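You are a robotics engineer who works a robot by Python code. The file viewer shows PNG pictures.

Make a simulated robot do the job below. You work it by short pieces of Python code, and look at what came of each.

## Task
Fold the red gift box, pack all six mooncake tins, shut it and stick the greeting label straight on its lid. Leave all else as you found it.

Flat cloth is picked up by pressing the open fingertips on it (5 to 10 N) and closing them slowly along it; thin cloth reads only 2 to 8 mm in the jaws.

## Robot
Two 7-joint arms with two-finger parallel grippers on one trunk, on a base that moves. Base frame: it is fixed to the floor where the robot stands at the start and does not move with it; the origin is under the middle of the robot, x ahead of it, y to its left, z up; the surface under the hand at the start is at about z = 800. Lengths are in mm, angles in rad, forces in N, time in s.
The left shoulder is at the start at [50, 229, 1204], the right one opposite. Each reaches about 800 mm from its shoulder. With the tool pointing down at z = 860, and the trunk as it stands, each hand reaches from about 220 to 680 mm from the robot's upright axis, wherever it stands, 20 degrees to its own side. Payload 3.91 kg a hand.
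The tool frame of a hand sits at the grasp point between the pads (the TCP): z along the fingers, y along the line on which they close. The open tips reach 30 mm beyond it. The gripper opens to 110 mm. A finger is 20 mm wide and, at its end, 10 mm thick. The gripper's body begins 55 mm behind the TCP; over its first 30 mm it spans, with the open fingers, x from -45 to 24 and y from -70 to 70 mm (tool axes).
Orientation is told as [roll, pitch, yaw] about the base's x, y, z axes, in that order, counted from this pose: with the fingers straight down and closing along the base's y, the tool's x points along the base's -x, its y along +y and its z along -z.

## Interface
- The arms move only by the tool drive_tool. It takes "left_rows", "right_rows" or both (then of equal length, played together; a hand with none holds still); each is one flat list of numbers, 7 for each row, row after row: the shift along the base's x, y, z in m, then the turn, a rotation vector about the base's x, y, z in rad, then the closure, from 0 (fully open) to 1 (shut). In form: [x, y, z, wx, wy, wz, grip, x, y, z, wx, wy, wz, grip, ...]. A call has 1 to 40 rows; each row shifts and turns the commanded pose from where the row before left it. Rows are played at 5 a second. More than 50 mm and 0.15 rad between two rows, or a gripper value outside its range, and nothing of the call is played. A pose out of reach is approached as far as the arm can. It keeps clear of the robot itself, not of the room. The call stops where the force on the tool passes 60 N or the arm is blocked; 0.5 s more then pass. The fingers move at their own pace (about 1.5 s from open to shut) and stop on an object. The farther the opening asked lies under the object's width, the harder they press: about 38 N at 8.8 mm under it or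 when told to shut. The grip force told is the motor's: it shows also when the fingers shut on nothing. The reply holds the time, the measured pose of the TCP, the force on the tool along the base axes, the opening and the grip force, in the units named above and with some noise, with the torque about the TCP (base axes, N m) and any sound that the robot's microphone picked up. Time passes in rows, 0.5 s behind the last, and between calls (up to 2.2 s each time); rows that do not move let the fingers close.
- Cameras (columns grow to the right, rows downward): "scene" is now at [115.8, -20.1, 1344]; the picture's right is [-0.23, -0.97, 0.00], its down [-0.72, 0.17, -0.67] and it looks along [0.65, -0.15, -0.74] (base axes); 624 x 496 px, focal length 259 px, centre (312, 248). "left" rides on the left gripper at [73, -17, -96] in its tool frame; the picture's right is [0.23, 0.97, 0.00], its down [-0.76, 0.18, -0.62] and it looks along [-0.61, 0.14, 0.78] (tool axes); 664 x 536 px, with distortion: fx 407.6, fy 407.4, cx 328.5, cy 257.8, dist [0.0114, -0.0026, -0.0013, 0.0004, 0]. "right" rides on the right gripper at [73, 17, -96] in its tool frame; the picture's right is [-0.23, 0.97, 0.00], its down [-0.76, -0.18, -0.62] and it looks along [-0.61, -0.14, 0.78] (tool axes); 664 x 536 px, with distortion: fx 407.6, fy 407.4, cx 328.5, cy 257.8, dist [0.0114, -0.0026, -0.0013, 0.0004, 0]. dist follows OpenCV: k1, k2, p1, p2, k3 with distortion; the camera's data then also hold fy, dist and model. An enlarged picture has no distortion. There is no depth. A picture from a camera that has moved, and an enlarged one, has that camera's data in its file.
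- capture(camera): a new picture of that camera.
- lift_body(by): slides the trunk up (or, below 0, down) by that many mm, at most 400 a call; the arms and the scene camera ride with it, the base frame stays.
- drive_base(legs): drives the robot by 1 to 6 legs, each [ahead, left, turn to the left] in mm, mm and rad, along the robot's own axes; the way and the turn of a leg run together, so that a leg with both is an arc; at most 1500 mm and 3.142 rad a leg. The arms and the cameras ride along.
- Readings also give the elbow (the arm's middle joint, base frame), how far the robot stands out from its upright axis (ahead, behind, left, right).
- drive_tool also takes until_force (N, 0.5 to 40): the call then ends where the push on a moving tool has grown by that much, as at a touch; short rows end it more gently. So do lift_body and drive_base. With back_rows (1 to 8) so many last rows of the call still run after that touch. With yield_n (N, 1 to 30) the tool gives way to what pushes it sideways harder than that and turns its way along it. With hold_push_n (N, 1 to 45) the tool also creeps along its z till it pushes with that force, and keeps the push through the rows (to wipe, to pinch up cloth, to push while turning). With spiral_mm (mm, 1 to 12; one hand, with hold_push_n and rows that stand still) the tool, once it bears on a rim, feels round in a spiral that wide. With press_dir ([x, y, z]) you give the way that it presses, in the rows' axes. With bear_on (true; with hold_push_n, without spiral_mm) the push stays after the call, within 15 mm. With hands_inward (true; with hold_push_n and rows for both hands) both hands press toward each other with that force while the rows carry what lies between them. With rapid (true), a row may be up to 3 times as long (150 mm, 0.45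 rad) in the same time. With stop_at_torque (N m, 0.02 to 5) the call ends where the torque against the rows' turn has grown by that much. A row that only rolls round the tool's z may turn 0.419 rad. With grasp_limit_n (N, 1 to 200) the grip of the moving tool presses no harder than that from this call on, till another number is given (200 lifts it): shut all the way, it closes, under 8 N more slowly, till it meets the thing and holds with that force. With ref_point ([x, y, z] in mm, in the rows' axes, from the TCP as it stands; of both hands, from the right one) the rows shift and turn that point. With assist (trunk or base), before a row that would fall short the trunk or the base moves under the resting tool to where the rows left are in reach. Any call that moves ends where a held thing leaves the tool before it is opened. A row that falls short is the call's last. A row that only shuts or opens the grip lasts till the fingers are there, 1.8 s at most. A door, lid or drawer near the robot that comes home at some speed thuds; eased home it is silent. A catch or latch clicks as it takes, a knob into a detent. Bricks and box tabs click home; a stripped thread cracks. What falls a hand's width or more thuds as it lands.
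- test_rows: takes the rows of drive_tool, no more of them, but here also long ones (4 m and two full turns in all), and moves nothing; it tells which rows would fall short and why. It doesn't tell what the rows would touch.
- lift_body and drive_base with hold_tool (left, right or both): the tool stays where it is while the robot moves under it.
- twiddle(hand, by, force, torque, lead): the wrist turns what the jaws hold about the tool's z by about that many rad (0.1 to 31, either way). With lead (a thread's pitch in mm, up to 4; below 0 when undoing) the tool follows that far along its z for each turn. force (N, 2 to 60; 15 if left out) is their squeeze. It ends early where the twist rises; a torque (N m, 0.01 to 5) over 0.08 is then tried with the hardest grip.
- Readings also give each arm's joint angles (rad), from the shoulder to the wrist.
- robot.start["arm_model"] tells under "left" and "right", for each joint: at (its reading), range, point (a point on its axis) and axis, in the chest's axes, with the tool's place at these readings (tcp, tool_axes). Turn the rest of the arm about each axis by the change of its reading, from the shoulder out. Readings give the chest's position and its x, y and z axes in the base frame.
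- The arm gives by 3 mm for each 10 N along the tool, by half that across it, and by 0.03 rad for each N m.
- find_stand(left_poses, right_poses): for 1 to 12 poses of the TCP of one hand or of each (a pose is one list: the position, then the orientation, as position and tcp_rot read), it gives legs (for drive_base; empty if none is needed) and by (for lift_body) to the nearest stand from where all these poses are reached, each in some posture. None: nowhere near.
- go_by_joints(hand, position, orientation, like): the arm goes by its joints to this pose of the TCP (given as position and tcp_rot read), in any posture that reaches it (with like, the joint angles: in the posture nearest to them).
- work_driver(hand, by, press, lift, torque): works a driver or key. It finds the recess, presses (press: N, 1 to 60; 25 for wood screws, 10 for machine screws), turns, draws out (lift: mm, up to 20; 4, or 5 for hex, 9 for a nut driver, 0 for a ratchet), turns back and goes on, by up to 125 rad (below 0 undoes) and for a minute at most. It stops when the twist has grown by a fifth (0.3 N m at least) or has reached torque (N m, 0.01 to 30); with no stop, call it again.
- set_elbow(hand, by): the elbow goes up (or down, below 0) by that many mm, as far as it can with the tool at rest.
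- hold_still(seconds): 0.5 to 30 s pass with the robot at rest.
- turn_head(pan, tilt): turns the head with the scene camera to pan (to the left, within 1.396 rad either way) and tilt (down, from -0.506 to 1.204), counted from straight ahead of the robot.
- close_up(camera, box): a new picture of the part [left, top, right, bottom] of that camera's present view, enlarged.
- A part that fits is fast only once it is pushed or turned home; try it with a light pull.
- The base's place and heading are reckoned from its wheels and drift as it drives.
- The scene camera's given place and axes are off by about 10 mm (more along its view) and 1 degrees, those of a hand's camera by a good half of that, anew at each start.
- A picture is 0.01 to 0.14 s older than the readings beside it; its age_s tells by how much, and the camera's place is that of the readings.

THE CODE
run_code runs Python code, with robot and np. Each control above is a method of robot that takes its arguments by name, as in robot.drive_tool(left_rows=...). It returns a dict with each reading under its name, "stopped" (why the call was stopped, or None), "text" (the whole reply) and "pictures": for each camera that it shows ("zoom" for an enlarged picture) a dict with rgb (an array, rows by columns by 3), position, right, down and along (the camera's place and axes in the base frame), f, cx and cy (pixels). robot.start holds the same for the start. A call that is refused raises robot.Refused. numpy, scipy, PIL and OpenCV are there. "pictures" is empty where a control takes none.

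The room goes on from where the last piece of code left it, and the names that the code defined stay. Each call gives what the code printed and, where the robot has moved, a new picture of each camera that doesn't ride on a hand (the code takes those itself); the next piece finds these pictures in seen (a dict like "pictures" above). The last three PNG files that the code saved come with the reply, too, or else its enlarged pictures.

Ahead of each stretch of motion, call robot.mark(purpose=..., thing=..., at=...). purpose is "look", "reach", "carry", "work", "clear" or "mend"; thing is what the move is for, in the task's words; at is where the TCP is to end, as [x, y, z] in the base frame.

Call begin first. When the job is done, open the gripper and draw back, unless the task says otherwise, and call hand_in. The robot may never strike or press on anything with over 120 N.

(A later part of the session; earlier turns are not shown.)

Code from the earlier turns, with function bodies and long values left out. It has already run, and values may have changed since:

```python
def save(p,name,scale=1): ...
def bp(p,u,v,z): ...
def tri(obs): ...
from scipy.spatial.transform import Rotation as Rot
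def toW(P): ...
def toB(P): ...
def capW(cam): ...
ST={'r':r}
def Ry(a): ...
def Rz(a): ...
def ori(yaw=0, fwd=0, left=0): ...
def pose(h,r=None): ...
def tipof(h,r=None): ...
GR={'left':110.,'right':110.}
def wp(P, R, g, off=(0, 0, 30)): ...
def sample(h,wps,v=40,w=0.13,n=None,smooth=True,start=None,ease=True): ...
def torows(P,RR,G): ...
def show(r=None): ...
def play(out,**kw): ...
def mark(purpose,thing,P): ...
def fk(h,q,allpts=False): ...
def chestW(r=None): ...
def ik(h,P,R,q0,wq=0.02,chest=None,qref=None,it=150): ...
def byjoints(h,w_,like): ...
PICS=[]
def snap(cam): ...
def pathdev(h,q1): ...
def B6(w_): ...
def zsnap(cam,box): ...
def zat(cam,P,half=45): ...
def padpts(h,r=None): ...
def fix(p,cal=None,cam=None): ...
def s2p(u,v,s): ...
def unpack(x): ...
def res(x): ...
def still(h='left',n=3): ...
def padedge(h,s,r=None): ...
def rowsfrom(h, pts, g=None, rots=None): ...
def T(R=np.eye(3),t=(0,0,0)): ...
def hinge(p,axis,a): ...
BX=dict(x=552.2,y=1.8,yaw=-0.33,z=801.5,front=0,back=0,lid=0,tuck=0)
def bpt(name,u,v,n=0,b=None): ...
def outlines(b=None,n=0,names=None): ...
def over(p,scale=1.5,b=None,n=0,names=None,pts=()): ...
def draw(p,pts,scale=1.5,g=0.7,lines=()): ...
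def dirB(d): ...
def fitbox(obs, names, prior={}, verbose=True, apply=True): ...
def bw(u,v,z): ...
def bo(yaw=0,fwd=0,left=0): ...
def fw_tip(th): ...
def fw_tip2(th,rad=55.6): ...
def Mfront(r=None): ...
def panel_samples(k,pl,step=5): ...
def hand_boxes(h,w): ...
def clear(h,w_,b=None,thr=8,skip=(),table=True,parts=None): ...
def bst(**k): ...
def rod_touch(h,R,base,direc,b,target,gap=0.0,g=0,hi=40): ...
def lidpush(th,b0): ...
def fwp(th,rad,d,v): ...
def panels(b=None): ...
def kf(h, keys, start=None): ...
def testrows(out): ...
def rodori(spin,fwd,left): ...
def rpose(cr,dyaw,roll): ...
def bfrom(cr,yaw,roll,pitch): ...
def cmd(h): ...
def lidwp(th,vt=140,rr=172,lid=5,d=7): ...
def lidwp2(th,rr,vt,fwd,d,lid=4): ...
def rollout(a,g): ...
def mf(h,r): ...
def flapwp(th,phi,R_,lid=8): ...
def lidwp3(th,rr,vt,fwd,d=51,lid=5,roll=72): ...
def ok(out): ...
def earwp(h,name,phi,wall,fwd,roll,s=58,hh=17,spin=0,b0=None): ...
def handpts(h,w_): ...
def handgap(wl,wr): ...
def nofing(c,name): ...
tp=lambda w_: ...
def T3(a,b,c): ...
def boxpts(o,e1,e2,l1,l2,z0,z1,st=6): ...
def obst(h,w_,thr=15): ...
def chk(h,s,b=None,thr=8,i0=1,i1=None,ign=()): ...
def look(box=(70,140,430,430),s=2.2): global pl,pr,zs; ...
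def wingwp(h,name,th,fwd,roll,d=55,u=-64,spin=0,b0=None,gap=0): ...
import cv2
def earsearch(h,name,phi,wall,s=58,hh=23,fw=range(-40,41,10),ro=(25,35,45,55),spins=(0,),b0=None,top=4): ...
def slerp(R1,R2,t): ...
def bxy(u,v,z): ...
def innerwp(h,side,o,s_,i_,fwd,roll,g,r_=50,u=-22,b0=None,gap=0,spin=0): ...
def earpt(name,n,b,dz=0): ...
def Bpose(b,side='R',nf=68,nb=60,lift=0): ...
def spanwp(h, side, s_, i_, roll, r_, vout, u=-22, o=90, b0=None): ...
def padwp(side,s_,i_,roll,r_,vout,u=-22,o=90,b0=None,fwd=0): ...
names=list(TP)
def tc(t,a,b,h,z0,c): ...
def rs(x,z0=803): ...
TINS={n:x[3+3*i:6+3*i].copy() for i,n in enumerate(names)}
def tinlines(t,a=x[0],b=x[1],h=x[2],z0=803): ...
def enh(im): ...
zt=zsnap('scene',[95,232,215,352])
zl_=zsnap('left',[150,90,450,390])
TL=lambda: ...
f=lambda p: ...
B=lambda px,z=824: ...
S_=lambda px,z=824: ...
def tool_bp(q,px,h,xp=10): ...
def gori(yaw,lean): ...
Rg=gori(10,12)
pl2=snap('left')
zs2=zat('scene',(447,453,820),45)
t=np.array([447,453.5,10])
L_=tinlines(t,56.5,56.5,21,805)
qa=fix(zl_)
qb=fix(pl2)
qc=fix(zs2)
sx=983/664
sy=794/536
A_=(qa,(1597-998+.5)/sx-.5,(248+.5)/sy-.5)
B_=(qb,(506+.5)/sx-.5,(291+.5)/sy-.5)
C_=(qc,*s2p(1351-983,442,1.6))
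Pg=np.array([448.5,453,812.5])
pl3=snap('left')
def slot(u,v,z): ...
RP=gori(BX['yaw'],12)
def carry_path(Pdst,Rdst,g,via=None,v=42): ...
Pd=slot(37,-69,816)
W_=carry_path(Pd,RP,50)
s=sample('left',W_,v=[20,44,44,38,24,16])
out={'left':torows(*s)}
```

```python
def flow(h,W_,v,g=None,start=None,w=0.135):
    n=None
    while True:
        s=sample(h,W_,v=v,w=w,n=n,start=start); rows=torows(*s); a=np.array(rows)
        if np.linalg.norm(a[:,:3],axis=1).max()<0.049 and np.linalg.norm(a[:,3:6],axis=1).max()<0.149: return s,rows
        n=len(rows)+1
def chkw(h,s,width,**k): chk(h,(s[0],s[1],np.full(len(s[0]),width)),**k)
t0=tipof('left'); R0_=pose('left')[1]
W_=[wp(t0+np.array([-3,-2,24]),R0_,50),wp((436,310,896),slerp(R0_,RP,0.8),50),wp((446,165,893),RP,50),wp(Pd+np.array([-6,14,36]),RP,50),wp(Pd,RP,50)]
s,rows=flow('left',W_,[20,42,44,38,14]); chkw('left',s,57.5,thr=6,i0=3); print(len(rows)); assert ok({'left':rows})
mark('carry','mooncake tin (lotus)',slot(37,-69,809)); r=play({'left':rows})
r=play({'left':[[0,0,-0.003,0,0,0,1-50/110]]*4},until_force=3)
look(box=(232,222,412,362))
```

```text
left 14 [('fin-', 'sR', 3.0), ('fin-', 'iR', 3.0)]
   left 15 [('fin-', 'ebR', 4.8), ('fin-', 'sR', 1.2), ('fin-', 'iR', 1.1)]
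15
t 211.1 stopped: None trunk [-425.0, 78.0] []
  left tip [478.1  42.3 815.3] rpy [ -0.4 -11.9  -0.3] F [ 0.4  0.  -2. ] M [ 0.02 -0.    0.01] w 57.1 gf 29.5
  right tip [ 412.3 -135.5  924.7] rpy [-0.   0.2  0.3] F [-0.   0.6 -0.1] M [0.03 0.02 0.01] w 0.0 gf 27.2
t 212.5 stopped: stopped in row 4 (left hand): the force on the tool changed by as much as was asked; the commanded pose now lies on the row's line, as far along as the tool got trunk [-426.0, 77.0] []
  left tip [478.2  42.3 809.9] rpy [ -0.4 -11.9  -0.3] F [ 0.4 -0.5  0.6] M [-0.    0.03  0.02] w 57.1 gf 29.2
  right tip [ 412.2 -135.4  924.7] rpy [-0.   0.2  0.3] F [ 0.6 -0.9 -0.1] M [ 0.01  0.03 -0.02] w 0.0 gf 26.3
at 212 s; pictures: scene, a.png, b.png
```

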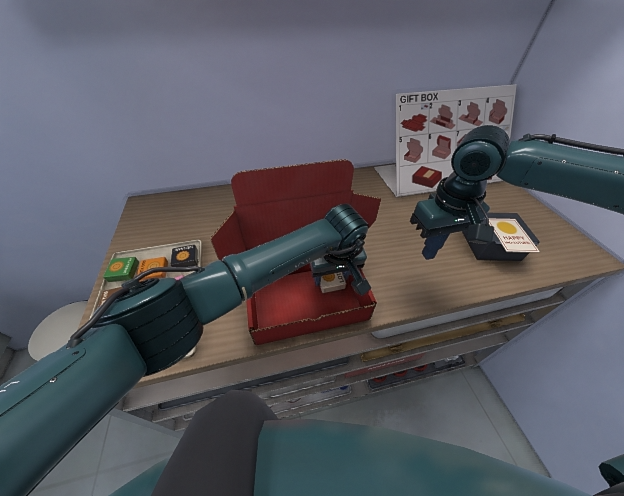

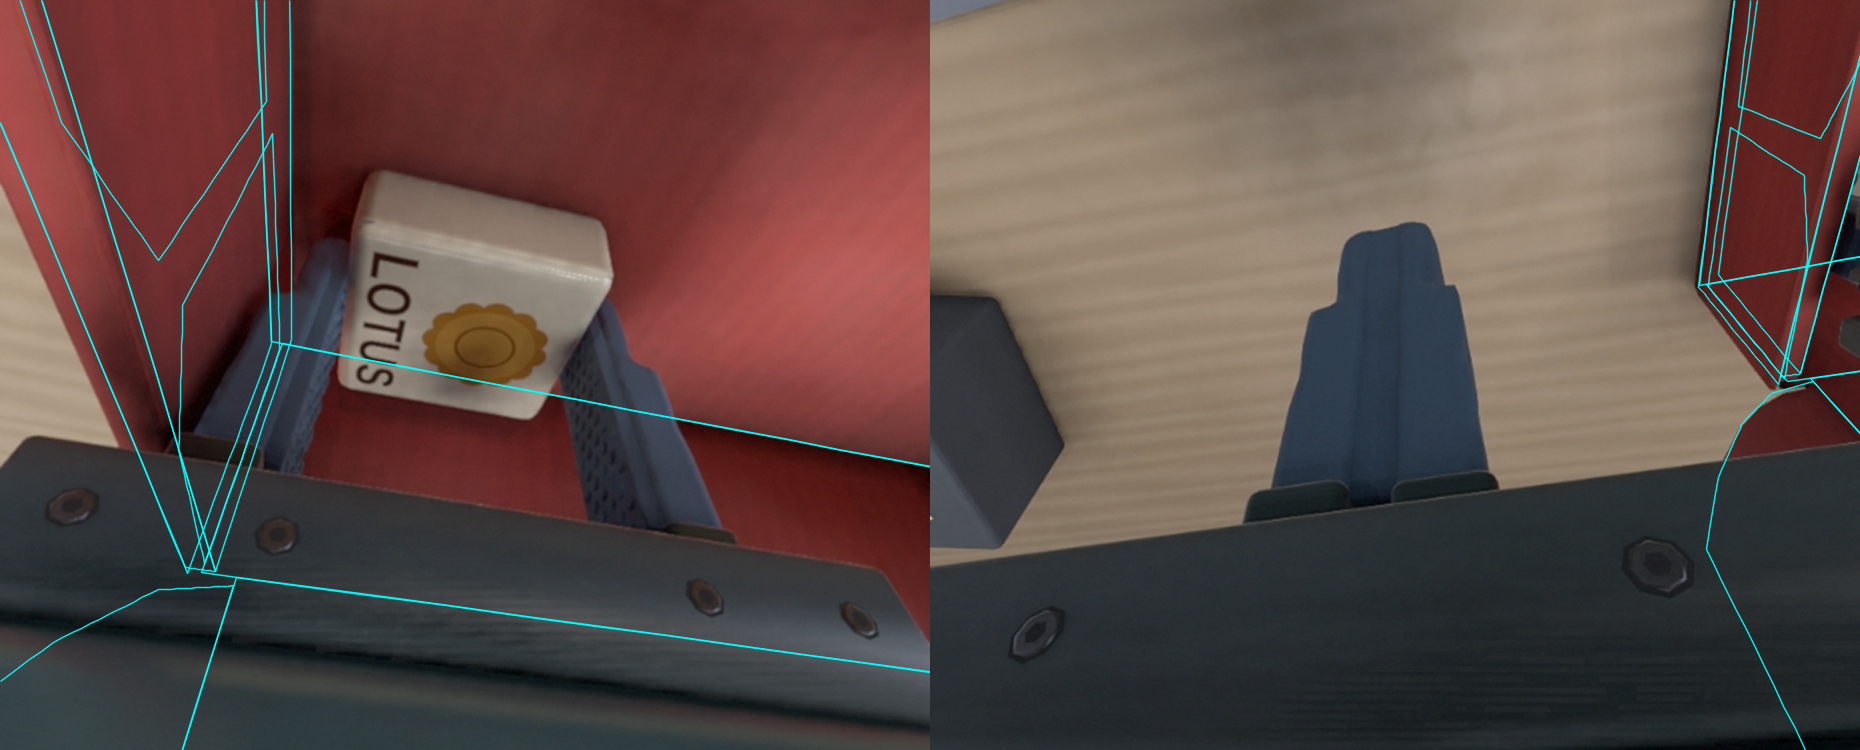

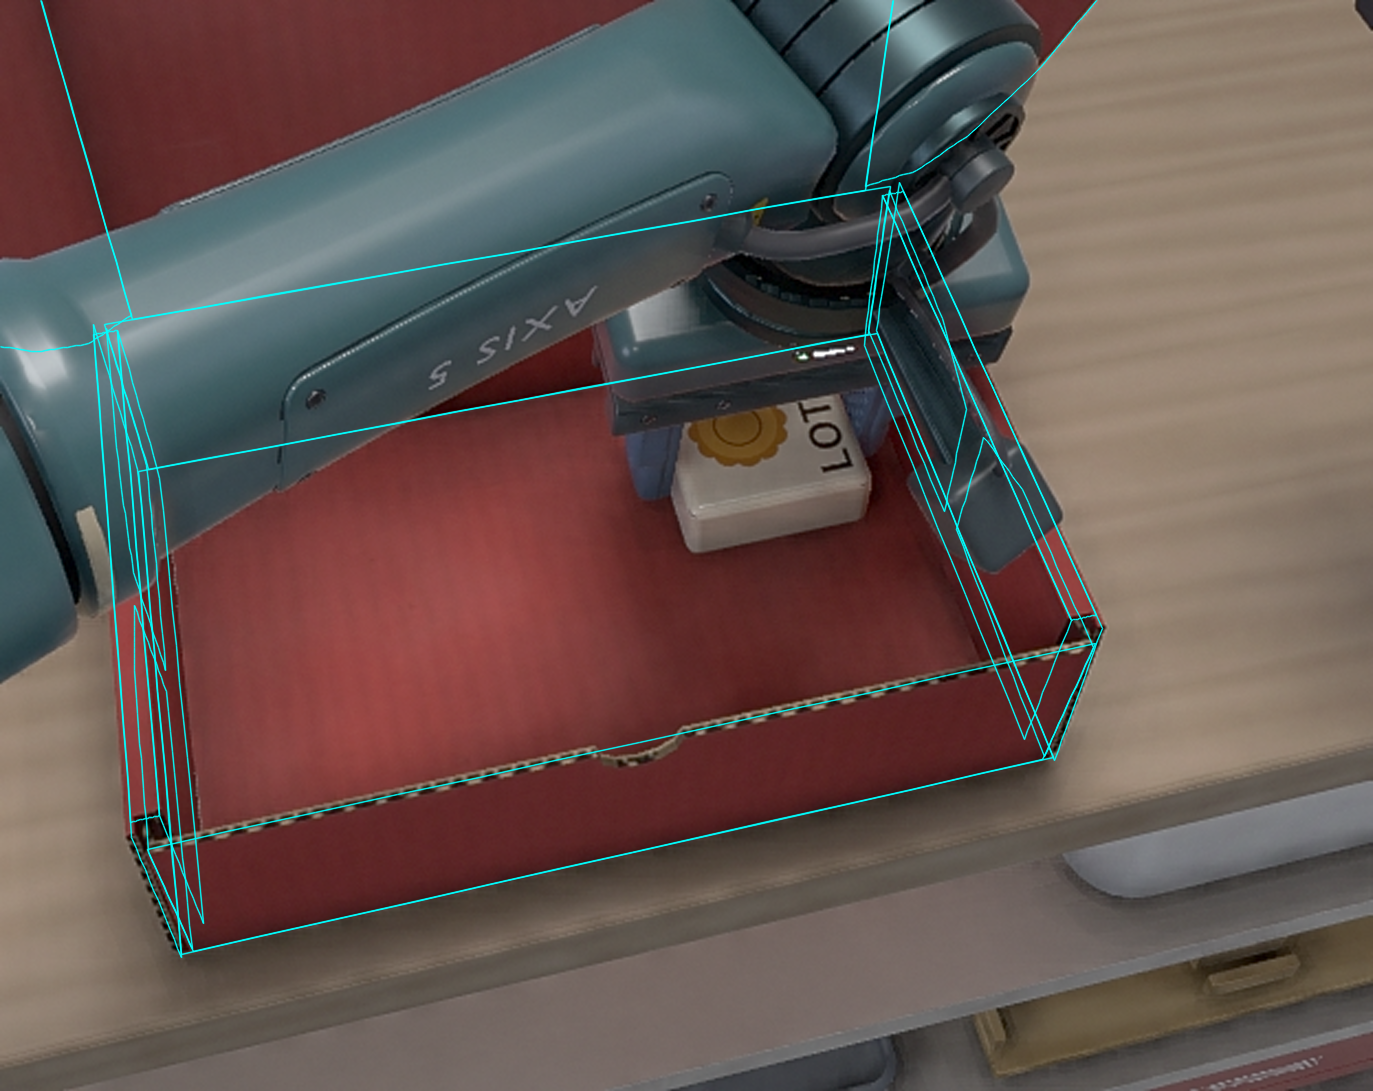

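```python
def yz(q,px,z): return bp(q,px[0],px[1],z)
views=[(fix(pl3),[s2p(9,5,1.6),s2p(93,495,1.6)]),(fix(pl2),[s2p(112,10,1.48),s2p(136,440,1.48)]),(qa,[s2p(1152-998,10,1.48),s2p(1133,300,1.48) and s2p(1133-998,300,1.48)]),(fix(zt),[s2p(801,110,1.6),s2p(761,750,1.6)])]
for z in (808,812,816): print(z,[[np.round(yz(q,p,z)[:2],1).tolist() for p in ps] for q,ps in views])
T2={n:TINS[n].copy() for n in names}
for n,d in(('redbean',(1.5,-2.5,0)),('walnut',(2,-4,0)),('yolk',(2,-4,0)),('sesame',(1.5,-1,0)),('tea',(2,-3,0))): T2[n]=T2[n]+np.array(d)
TL=lambda: [l for n in names if n!='lotus' for l in tinlines(T2[n],57.3,57.3,21,804)]
ztt=zsnap('scene',[90,232,210,322])
save(np.hstack([draw(fix(ztt),[],1.6,0.9,TL()),cv2.resize(draw(qa,[],1.6*496/536,0.9,TL()),(983,794))]),'a.png'); save(draw(fix(pl2),[],2,0.9,TL()),'b.png')
```

```text
808 [[[418.5, 348.9], [579.8, 348.5]], [[424.0, 348.7], [618.4, 348.5]], [[430.5, 349.8], [511.4, 348.8]], [[653.6, 351.4], [387.5, 350.8]]]
812 [[[416.0, 351.3], [571.6, 350.9]], [[421.7, 350.5], [611.0, 350.3]], [[428.6, 350.9], [508.2, 349.9]], [[649.6, 350.0], [385.5, 349.4]]]
816 [[[413.5, 353.6], [563.5, 353.3]], [[419.5, 352.2], [603.6, 352.0]], [[426.8, 352.0], [505.0, 351.0]], [[645.5, 348.6], [383.5, 348.0]]]
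at 212 s; pictures: a.png, b.png
```

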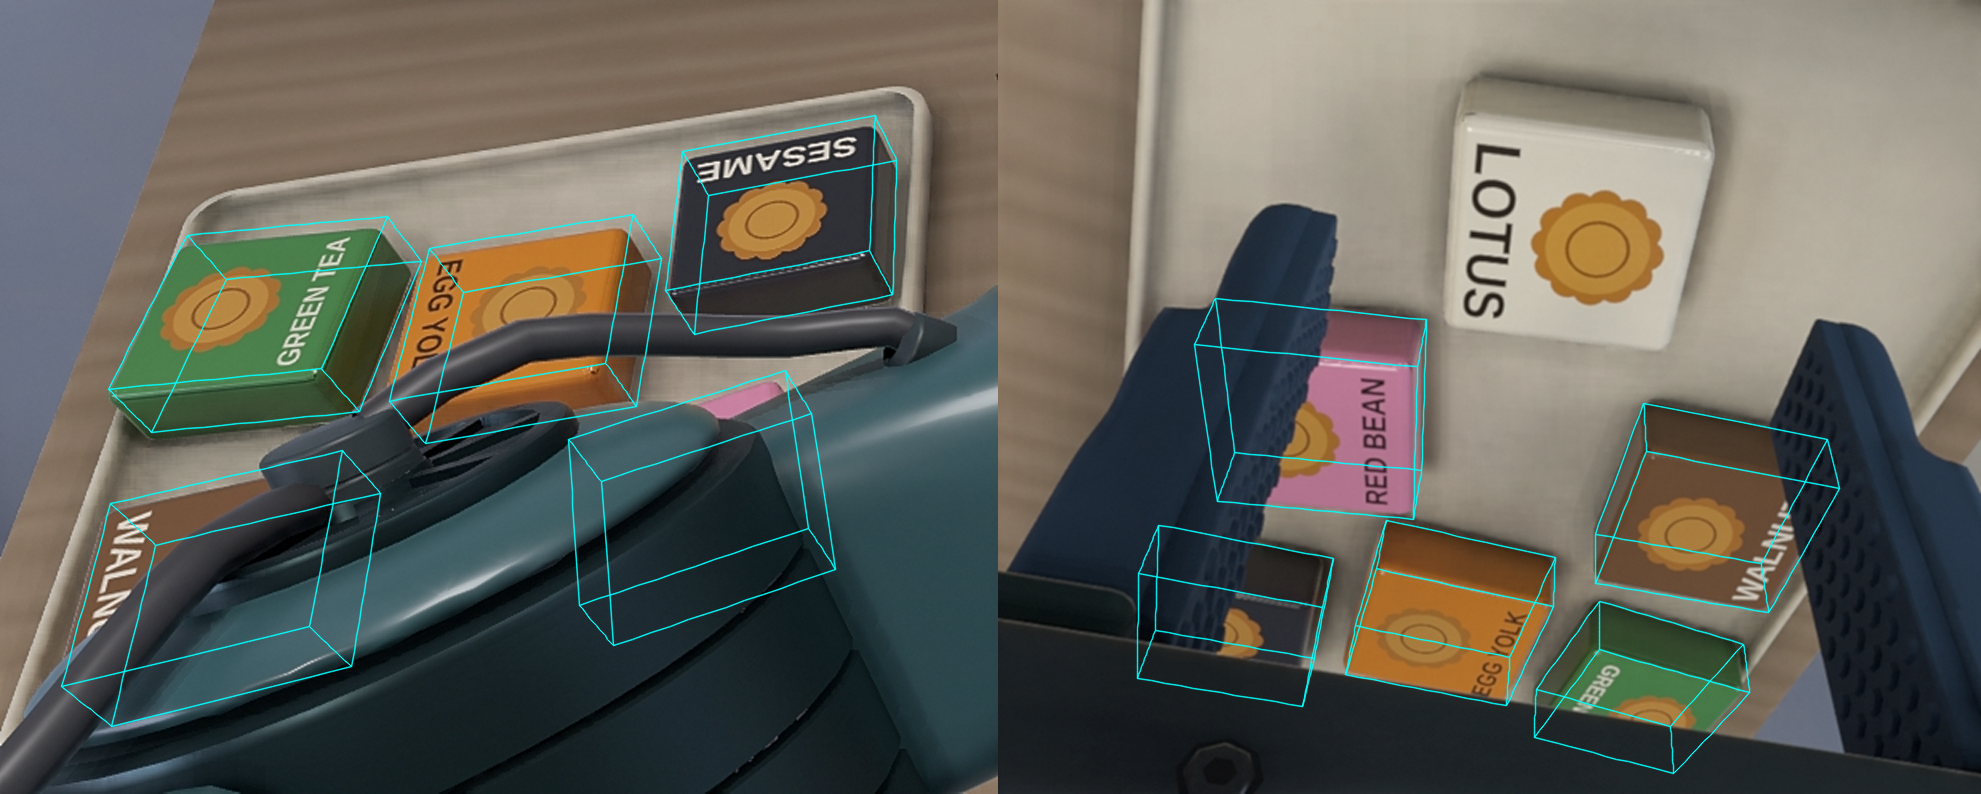

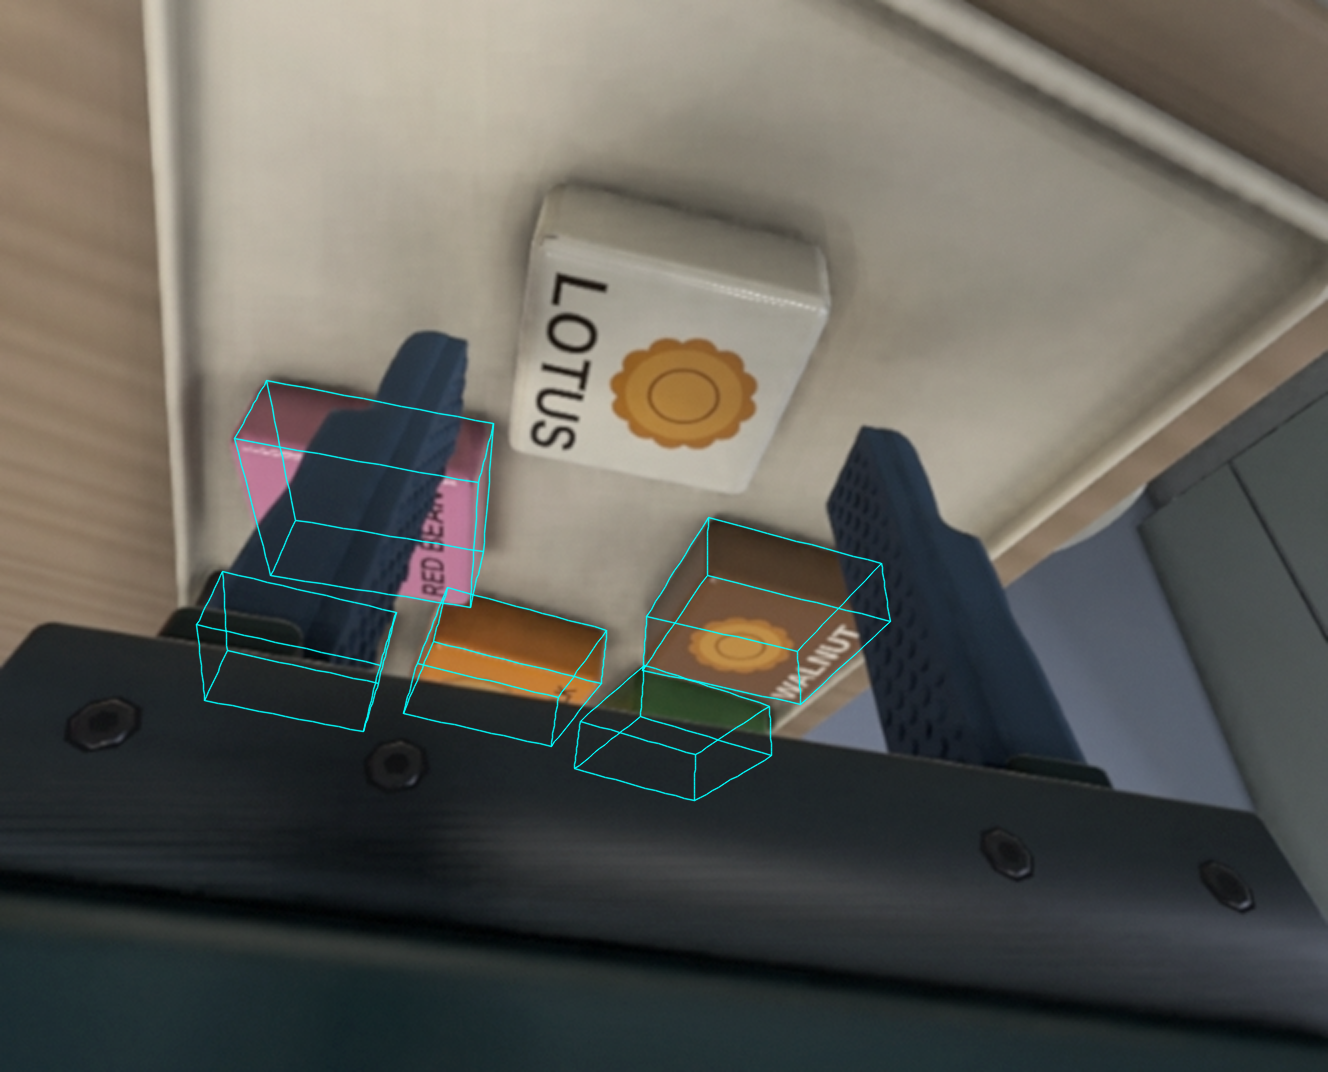

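```python
def armgap(h,r=None,b=None,rad=48):
    r=r or ST['r']; el=toW(r[h+'_elbow']); P,R_=pose(h,r); wr=P-190*R_[:,2]; o=[]
    for k,(M,plg) in panels(b).items():
        if k not in('lid','tuck','dL','dR'): continue
        X=(panel_samples(k,plg)@M.T)[:,:3]; d=wr-el; t=np.clip((X-el)@d/(d@d),0,1); o.append((k,round(np.linalg.norm(X-el-t[:,None]*d,axis=1).min()-rad)))
    return np.round(el),o
print(armgap('left'))
def goto_tin(n,Rg,g,z=811.5,hover=None,off=(0,0,0),rel=60.5,first=None):
    t0=tipof('left'); R0_=pose('left')[1]; Pg=np.array([T2[n][0],T2[n][1],z])+np.array(off)
    inw=np.array([0,np.sign(BX['y']-t0[1])*min(12,abs(BX['y']-t0[1])*0.2),0]) if abs(BX['y']-t0[1])>30 and t0[1]<BX['y'] else np.zeros(3)
    W_=[wp(t0+np.array([-3,0,22]),R0_,rel)]
    if t0[1]<140: W_+=[wp((np.clip(t0[0]-25,412,446),max(t0[1]+50,140),886),R0_,rel+2)]
    else: W_+=[wp((np.clip(t0[0]-25,412,446),t0[1]+1,884),R0_,rel)]
    W_+=[wp((438,315,898),slerp(R0_,Rg,0.3),g),wp((0.5*(438+Pg[0]),0.35*315+0.65*Pg[1],885),slerp(R0_,Rg,0.7),g),wp(Pg+np.array([-8,-2,34]),Rg,g)]
    return W_,Pg
Rg=gori(10.8,12); W_,Pg=goto_tin('redbean',Rg,68,off=(0.5,0,0))
rel_rows=[[0,0,0,0,0,0,1-60.5/110]]; GR['left']=60.5
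s,rows=flow('left',W_,[14,36,44,40,32]); chk('left',s,thr=8,i0=2); print(len(rows)); assert ok({'left':rows})
mark('clear','mooncake tin (lotus)',tipof('left')); r=play({'left':rel_rows+rows[:2]})
mark('reach','mooncake tin (red bean)',Pg); r=play({'left':rows[2:]}); print(armgap('left'))
def tinlook(n):
    global plx
    plx=snap('left'); zz=zsnap('scene',[232,222,412,362]); L_=[l for m in T2 if m not in DONE for l in tinlines(T2[m],57.3,57.3,21,804)]
    save(np.hstack([cv2.resize(draw(fix(plx),[],1.6*496/536,0.9,L_),(983,794)),over(zz,1.6)]),'a.png')
DONE=['lotus']; tinlook('redbean')
```

```text
(array([ 302.,  312., 1059.]), [('lid', 38), ('tuck', 38), ('dL', 101), ('dR', 49)])
   left 2 [('fin-', 'ebR', 5.8), ('fin-', 'sR', 2.3), ('fin-', 'iR', 2.2)]
   left 13 [('tip+', 'tray', 5.5), ('tip-', 'tray', 5.5)]
13
t 213.6 stopped: None trunk [-426.0, 77.0] []
  left tip [472.1  45.8 836. ] rpy [ -0.4 -11.9  -0.3] F [0.6 0.7 0.7] M [ 0.01 -0.01 -0.02] w 60.1 gf 0.0
  right tip [ 412.2 -135.5  924.7] rpy [-0.   0.2  0.3] F [-0.7  0.1  0. ] M [ 0.01 -0.01 -0.03] w 0.0 gf 26.6
t 216.3 stopped: None trunk [-426.0, 77.0] []
  left tip [521.2 400.8 841.5] rpy [  0.1 -11.9  10.8] F [-0.5 -0.5 -0.7] M [-0.03 -0.01  0.04] w 68.1 gf 0.0
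  right tip [ 412.2 -135.5  924.8] rpy [-0.   0.2  0.3] F [-0.3  0.9 -0.2] M [-0.02  0.02 -0.01] w 0.0 gf 26.4
(array([ 265.,  605., 1069.]), [('lid', 129), ('tuck', 131), ('dL', 87), ('dR', 349)])
at 216 s; pictures: scene, a.png
```

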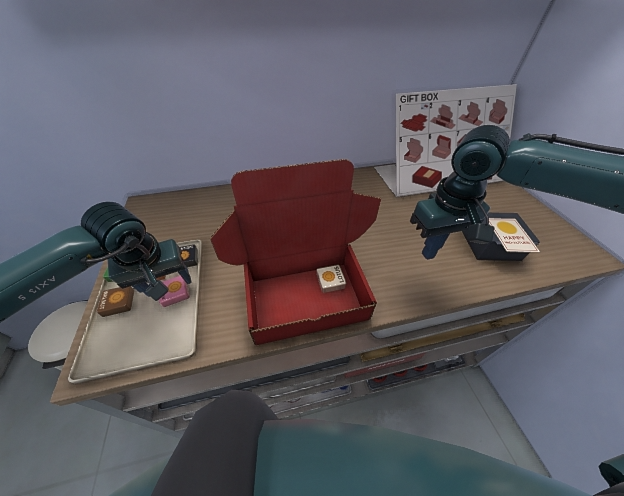

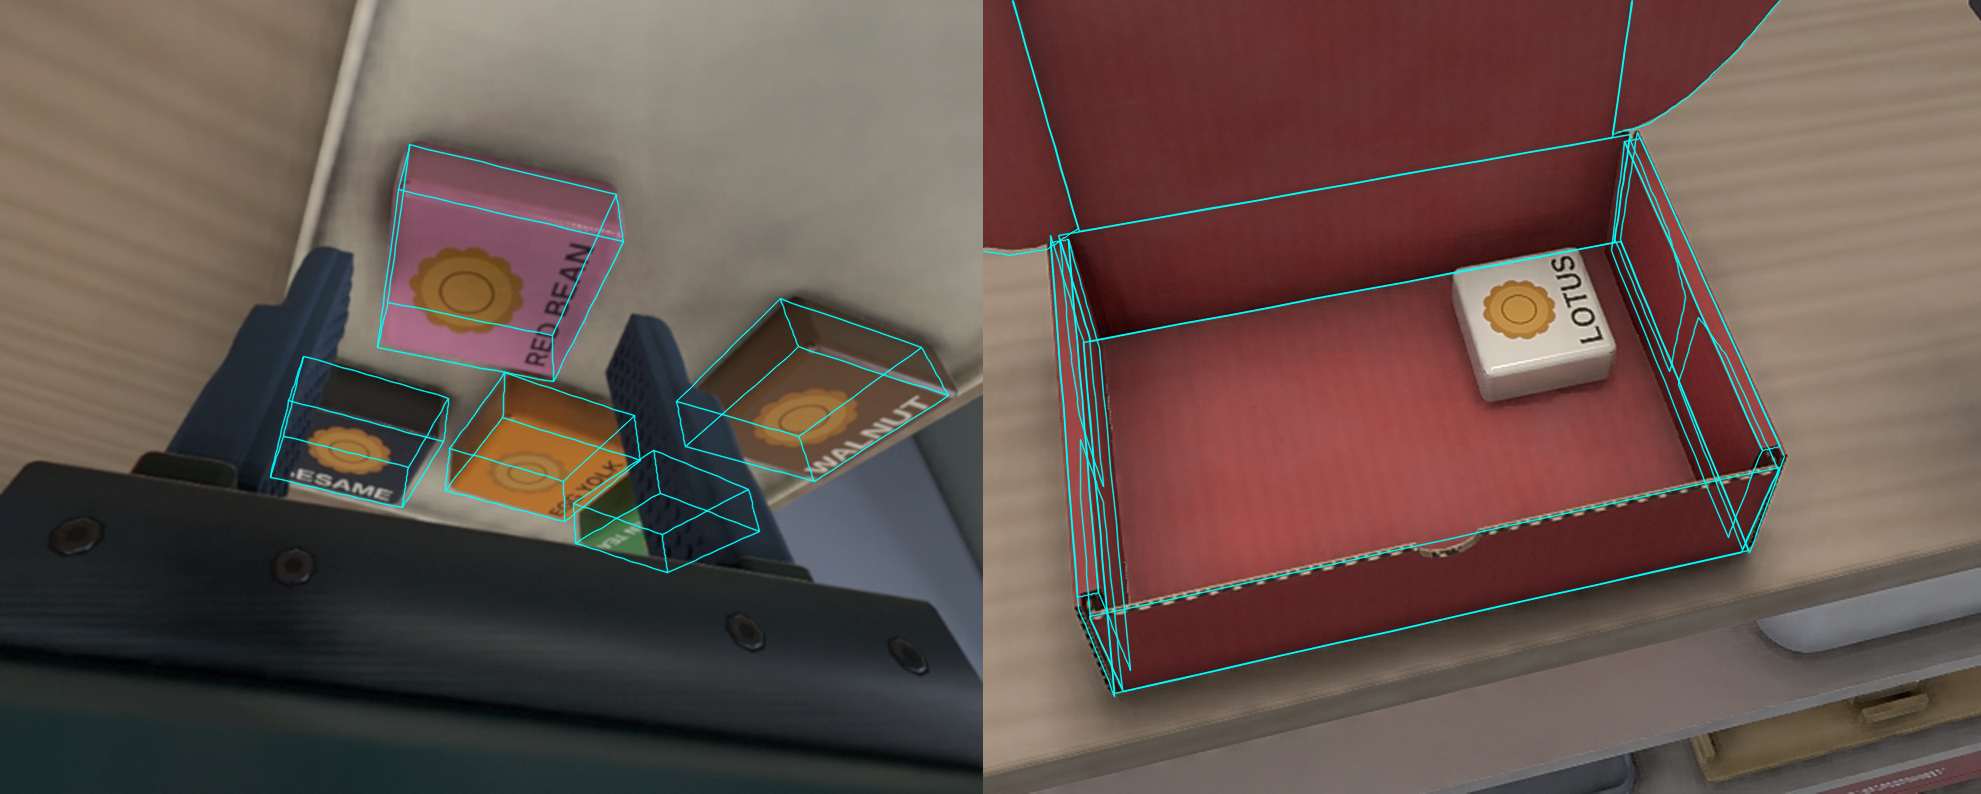

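```python
def grasp(Pg,Rg,g):
    t0=tipof('left'); s=kf('left',[(2,wp(Pg+(t0-Pg)*0.3,Rg,g)),(4,wp(Pg,Rg,g-2)),(5,wp(Pg,Rg,56)),(6,wp(Pg,Rg,50))])
    return play({'left':torows(*s)})
def carry(n,u,v,Rd,dv=0,dz=-1.2,via=(),tipoff=(1,0)):
    t0=tipof('left'); R0_=pose('left')[1]; zf=t0[2]+dz
    Pd=slot(u+tipoff[0],v+tipoff[1],zf)
    W_=[wp(t0+np.array([-4,-1,26]),R0_,50)]+list(via)+[wp((438,318,897),slerp(R0_,Rd,0.85),50)]; vs=[20]+[42]*len(via)+[42]
    if Pd[1]<150: W_+=[wp((0.75*440+0.25*Pd[0],max(Pd[1]+60,168),892),Rd,50)]; vs+=[44]
    else: W_+=[wp((0.8*440+0.2*Pd[0],Pd[1]+8,896),Rd,50),wp(Pd+np.array([-0.35*(Pd[0]-440)-3,dv,62]),Rd,50)]; vs+=[38,24]
    W_+=[wp(Pd+np.array([-3,dv,26]),Rd,50),wp(Pd+np.array([0,dv*0.85,9]),Rd,50),wp(Pd+np.array([0,0,2]),Rd,50),wp(Pd+np.array([0,0,-0.6]),Rd,50)]; vs+=[30,12,6,3]
    s,rows=flow('left',W_,vs); chkw('left',s,57.5,thr=3,i0=3); assert ok({'left':rows})
    mark('carry','mooncake tin (%s)'%n,Pd); r=play({'left':rows}); print(len(rows),armgap('left')); return r
r=grasp(Pg,Rg,68)
if 55<r['left_grip_width']<59:
    r=carry('red bean',36,-2,RP,dv=6); DONE.append('redbean'); tinlook('')
```

```text
t 217.9 stopped: None trunk [-426.0, 77.0] ['left_mean force: [-0.11, 0.37, 0.08]', 'right_mean force: [-0.3, 0.27, 0.21]']
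  left tip [531.3 402.3 813.8] rpy [  0.1 -12.3  10.8] F [-0.   1.4 -1.1] M [ 0.01 -0.01  0.02] w 57.1 gf 34.5
  right tip [ 412.3 -135.4  924.7] rpy [-0.   0.2  0.3] F [0.3 0.  0.4] M [ 0.01  0.01 -0.03] w 0.0 gf 26.7
t 221.5 stopped: None trunk [-426.0, 77.0] []
  left tip [477.6 109.6 812.8] rpy [ -0.3 -12.   -0.4] F [-0.9  0.3 -0.4] M [ 0.04  0.   -0.04] w 57.0 gf 34.2
  right tip [ 412.3 -135.5  924.7] rpy [-0.   0.2  0.3] F [0.5 0.1 0. ] M [ 0.   -0.04  0.02] w 0.0 gf 26.7
16 (array([ 314.,  386., 1046.]), [('lid', 39), ('tuck', 39), ('dL', 64), ('dR', 94)])
at 222 s; pictures: scene, a.png
```

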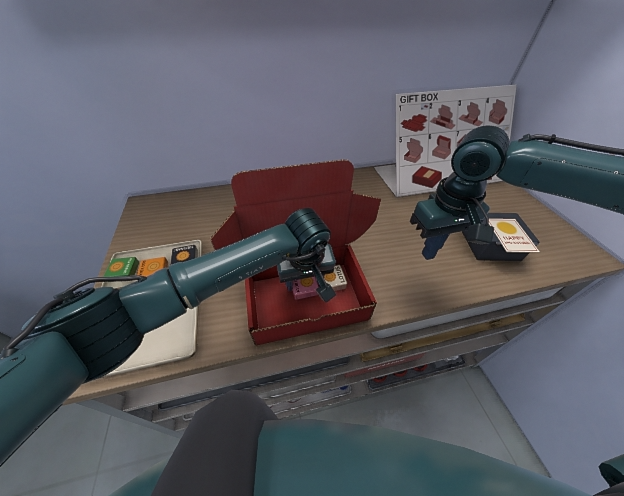

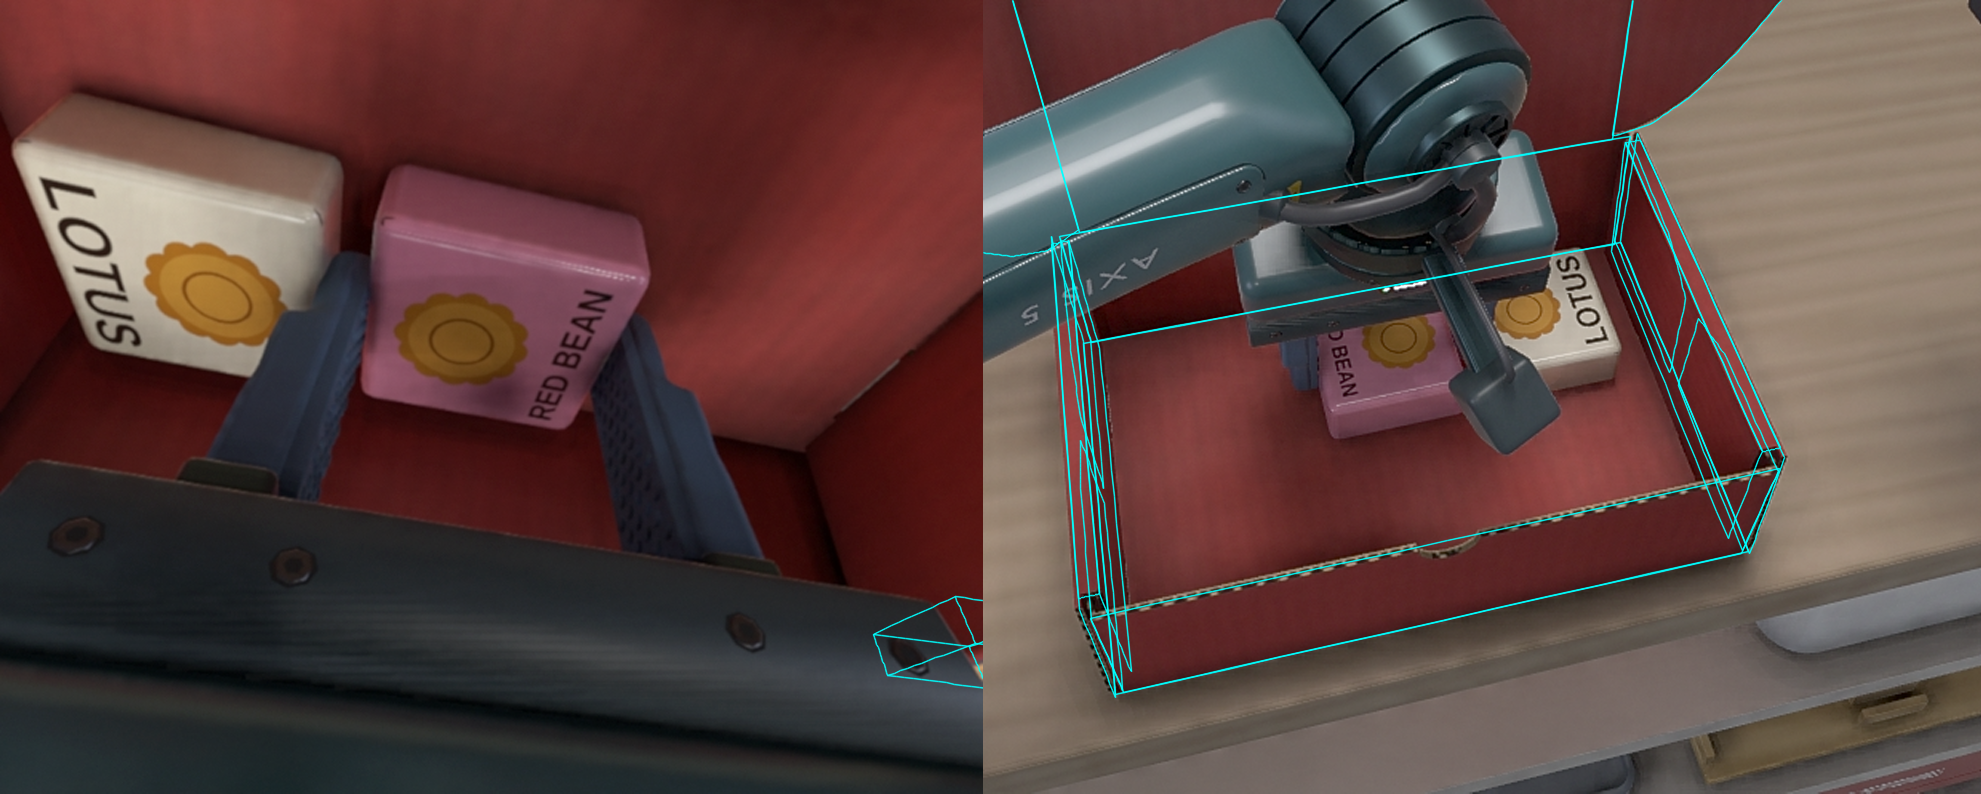

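```python
print('left rim',[np.round(bp(fix(pl2),*s2p(*p,2),811),1) for p in[(1000,558),(1300,292)]])
def nexttin(prev,n,Rg,g,**k):
    global Pg
    GR['left']=60.5; W_,Pg=goto_tin(n,Rg,g,**k)
    s,rows=flow('left',W_,[14,36,44,40,32]); chk('left',s,thr=5,i0=3); assert ok({'left':rows})
    mark('clear','mooncake tin (%s)'%prev,tipof('left')); play({'left':[[0,0,0,0,0,0,1-60.5/110]]+rows[:2]})
    mark('reach','mooncake tin (%s)'%n,Pg); r=play({'left':rows[2:]}); print(armgap('left')); tinlook(n)
Rg=gori(3.9,12); nexttin('red bean','walnut',Rg,66,z=812.5,off=(0.5,0.5,0))
```

```text
left rim [array([477.3, 571.9, 811. ]), array([382.1, 564.5, 811. ])]
   left 14 [('tip+', 'tray', 6.9), ('tip-', 'tray', 6.8)]
t 222.6 stopped: None trunk [-426.0, 77.0] []
  left tip [472.3 111.4 843. ] rpy [ -0.3 -12.   -0.4] F [-0.3  0.3  0.3] M [0.02 0.02 0.01] w 59.9 gf 0.0
  right tip [ 412.3 -135.5  924.7] rpy [-0.   0.2  0.3] F [-0.3 -0.2  0.1] M [-0.01  0.01  0.  ] w 0.0 gf 26.2
t 225.5 stopped: None trunk [-426.0, 77.0] []
  left tip [522.5 519.5 844.5] rpy [  0.3 -11.8   3.9] F [-0.3  0.1  0.1] M [ 0.02 -0.02  0.  ] w 65.0 gf 0.0
  right tip [ 412.2 -135.5  924.7] rpy [-0.   0.2  0.3] F [ 0.  -0.3 -0.8] M [ 0.01 -0.01  0.06] w 0.0 gf 26.6
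(array([ 217.,  659., 1092.]), [('lid', 250), ('tuck', 253), ('dL', 205), ('dR', 471)])
at 225 s; pictures: scene, a.png
```

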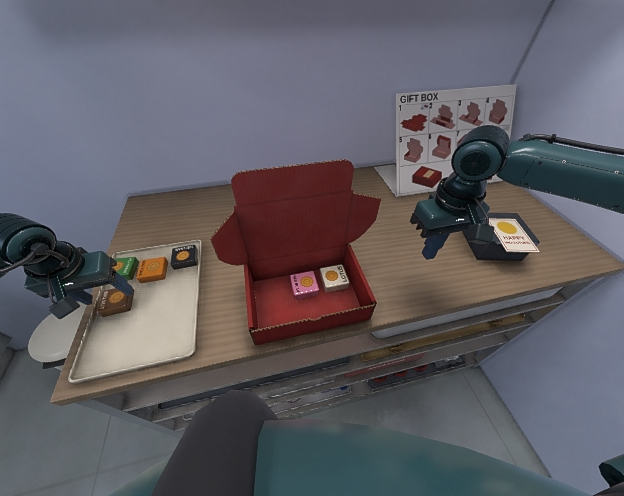

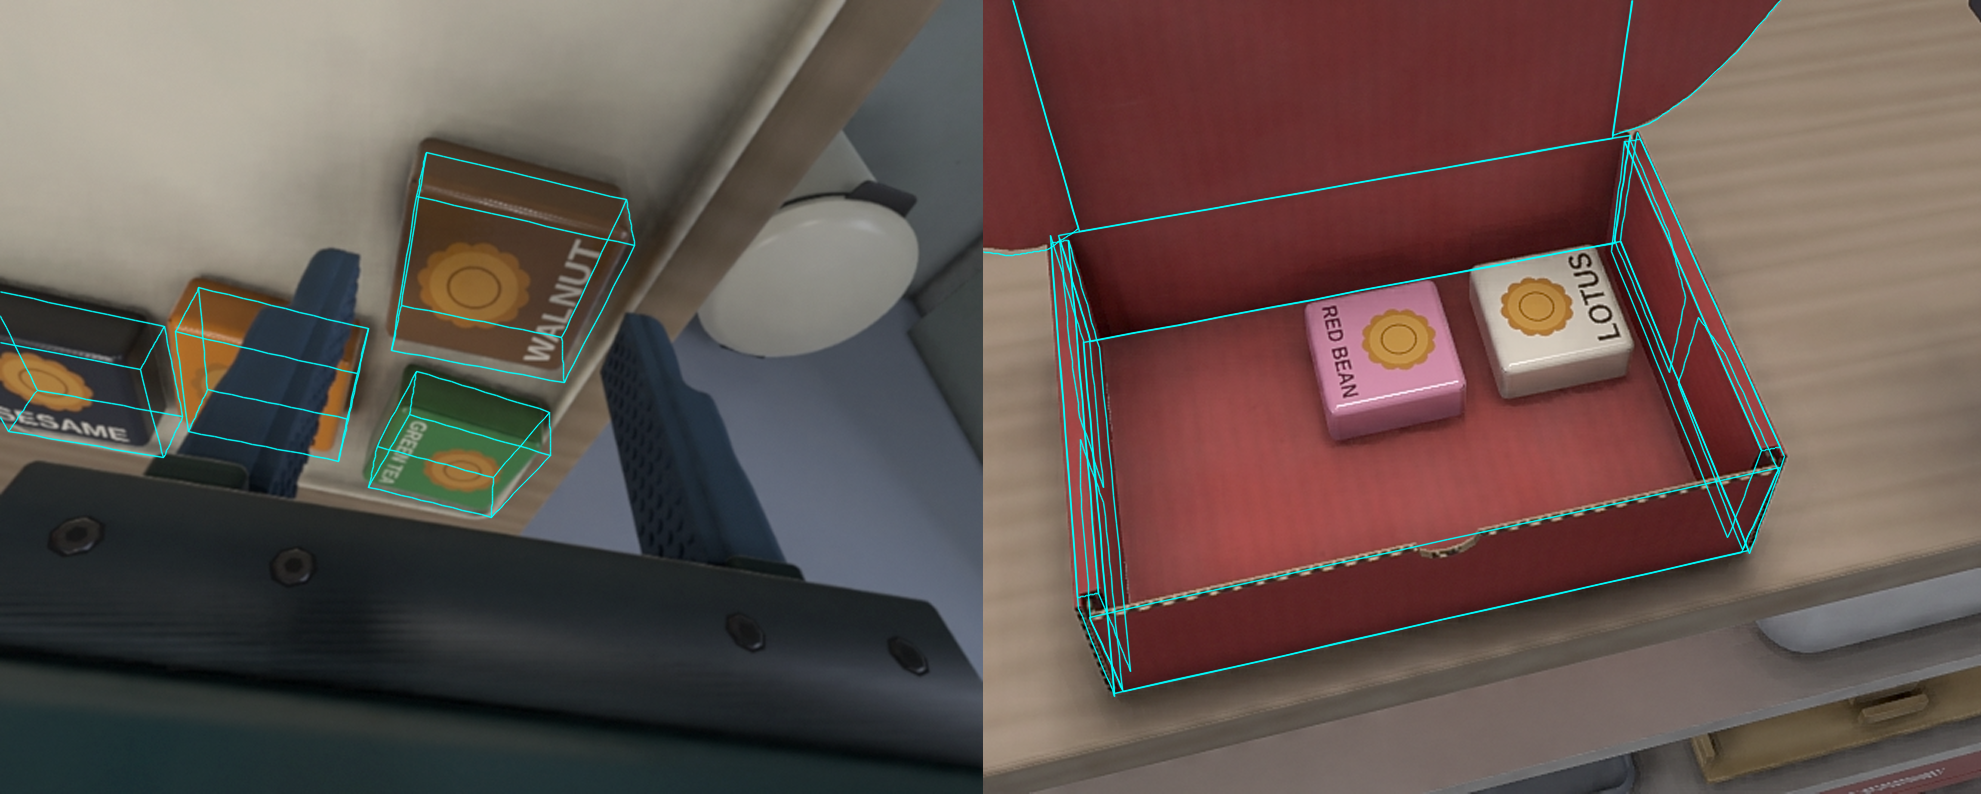

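```python
def topfit(p,pts,scale,z,xoff=0):
    q=fix(p); c=np.array([bp(q,*s2p(a-xoff,b,scale),z) for a,b in pts]); e=c[3]-c[0]+c[2]-c[1]; e2=c[1]-c[0]+c[2]-c[3]
    ya=[(np.degrees(np.arctan2(x[1],x[0]))+45)%90-45 for x in(e,e2)]
    print(np.round(c.mean(0),1),np.round(ya,1),[round(float(np.linalg.norm(c[i]-c[i-1])),1) for i in range(4)]); return c.mean(0),np.mean(ya)
zz=PICS[-1]
for pts in([(1303,300),(1437,279),(1467,386),(1328,413)],[(1469,265),(1601,244),(1635,344),(1497,369)]):
    c,ya=topfit(zz,pts,1.6,823.7,983); print('  uv',np.round(Rz(BX['yaw']).T@(c-bw(0,0,0)),1))
c,ya=topfit(plx,[(412,180),(631,232),(562,373),(386,338)],1.48,825)
Pg=np.array([c[0]+1,c[1],812.5]); Rg=gori(ya,12)
r=grasp(Pg,Rg,66)
```

```text
[474.5 108.7 823.7] [-0.6 -1.5] [57.4, 58.3, 55.6, 57.3]
  uv [ 33.7  -2.  823.7]
[477.4  35.5 823.7] [-2.7 -1.8] [54.8, 59.6, 54.0, 59.1]
  uv [ 36.9 -75.3 823.7]
[528.3 520.5 825. ] [3.9 3.4] [56.5, 56.4, 56.7, 57.6]
t 227.3 stopped: None trunk [-426.0, 77.0] ['left_mean force: [-0.28, 0.21, 0.46]', 'right_mean force: [0.0, 0.26, 0.21]']
  left tip [532.9 521.9 813.5] rpy [ -0.1 -12.3   3.8] F [ 0.3 -0.3  0.4] M [ 0.07  0.02 -0.01] w 57.0 gf 28.3
  right tip [ 412.3 -135.4  924.7] rpy [-0.   0.2  0.3] F [-0.6 -0.7  0.4] M [ 0.01  0.01 -0.02] w 0.0 gf 26.6
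at 227 s; pictures: scene
```

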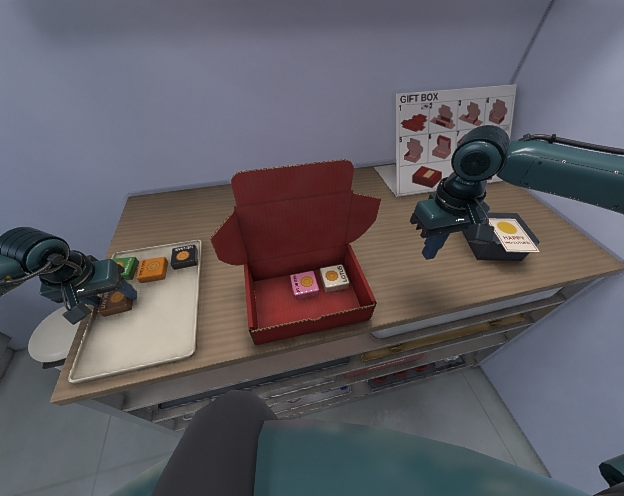

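```python
MOUNT={}
for h in('left','right'):
    ts=[];Rs=[]
    for p in PICS:
        if p.get('cam')==h and p['rgb'].shape[:2]==(536,664) and abs(p['f']-407.6)<1:
            P,R_=pose(h,p['r']); ts.append(R_.T@(np.array(p['position'])-P)); A=np.array([p['right'],p['down'],p['along']]).T; U_,_,Vt=np.linalg.svd(A); Rs.append(R_.T@U_@Vt)
    MOUNT[h]=(np.median(ts,0),Rot.from_matrix(np.array(Rs)).mean().as_matrix()); print(h,len(ts),np.round(MOUNT[h][0],2),np.round(np.std(ts,0),2))
def fresh(h,p=None):
    p=p or capW(h); A=np.array([p['right'],p['down'],p['along']]).T; U_,_,Vt=np.linalg.svd(A); R_=U_@Vt@MOUNT[h][1].T; P=np.array(p['position'])-R_@MOUNT[h][0]
    r_=dict(ST['r']); old=pose(h)[0]; r_[h+'_position']=list(toB(P)); ST['r']=r_; return np.round(P-old,1)
print(fresh('left'),fresh('right'),np.round(tipof('left'),1))
r=carry('walnut',35.5,68.5,RP,dv=-0.5,tipoff=(tipof('left')[0]-528.4,0),via=[wp((490,440,880),gori(2,12),50)]); DONE.append('walnut'); tinlook('')
```

```text
left 56 [ 72.88 -17.   -95.66] [0.97 0.93 0.88]
right 54 [ 72.86  16.88 -96.48] [0.77 0.98 0.71]
[ 0.3 -0.2  1.4] [-1.2 -1.1  0.1] [533.2 521.7 814.9]
   left 13 [('fin+', 'sL', 2.2), ('fin+', 'iL', 2.2)]
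   left 14 [('fin+', 'sL', 2.1), ('fin+', 'iL', 2.1)]
   left 15 [('fin+', 'sL', 2.0), ('fin+', 'iL', 2.0)]
   left 16 [('fin+', 'sL', 1.7), ('fin+', 'iL', 1.7)]
   left 17 [('fin+', 'sL', 1.7), ('fin+', 'iL', 1.6)]
t 231.0 stopped: None trunk [-426.0, 77.0] []
  left tip [480.1 178.7 812.5] rpy [ -0.2 -11.7  -0.4] F [-0.3  1.2 -0.5] M [ 0.03 -0.01  0.03] w 57.0 gf 28.6
  right tip [ 412.3 -135.5  924.7] rpy [-0.   0.2  0.3] F [ 0.2  0.3 -0.1] M [0.03 0.   0.02] w 0.0 gf 26.3
17 (array([ 309.,  451., 1036.]), [('lid', 36), ('tuck', 36), ('dL', 36), ('dR', 151)])
at 231 s; pictures: scene, a.png
```

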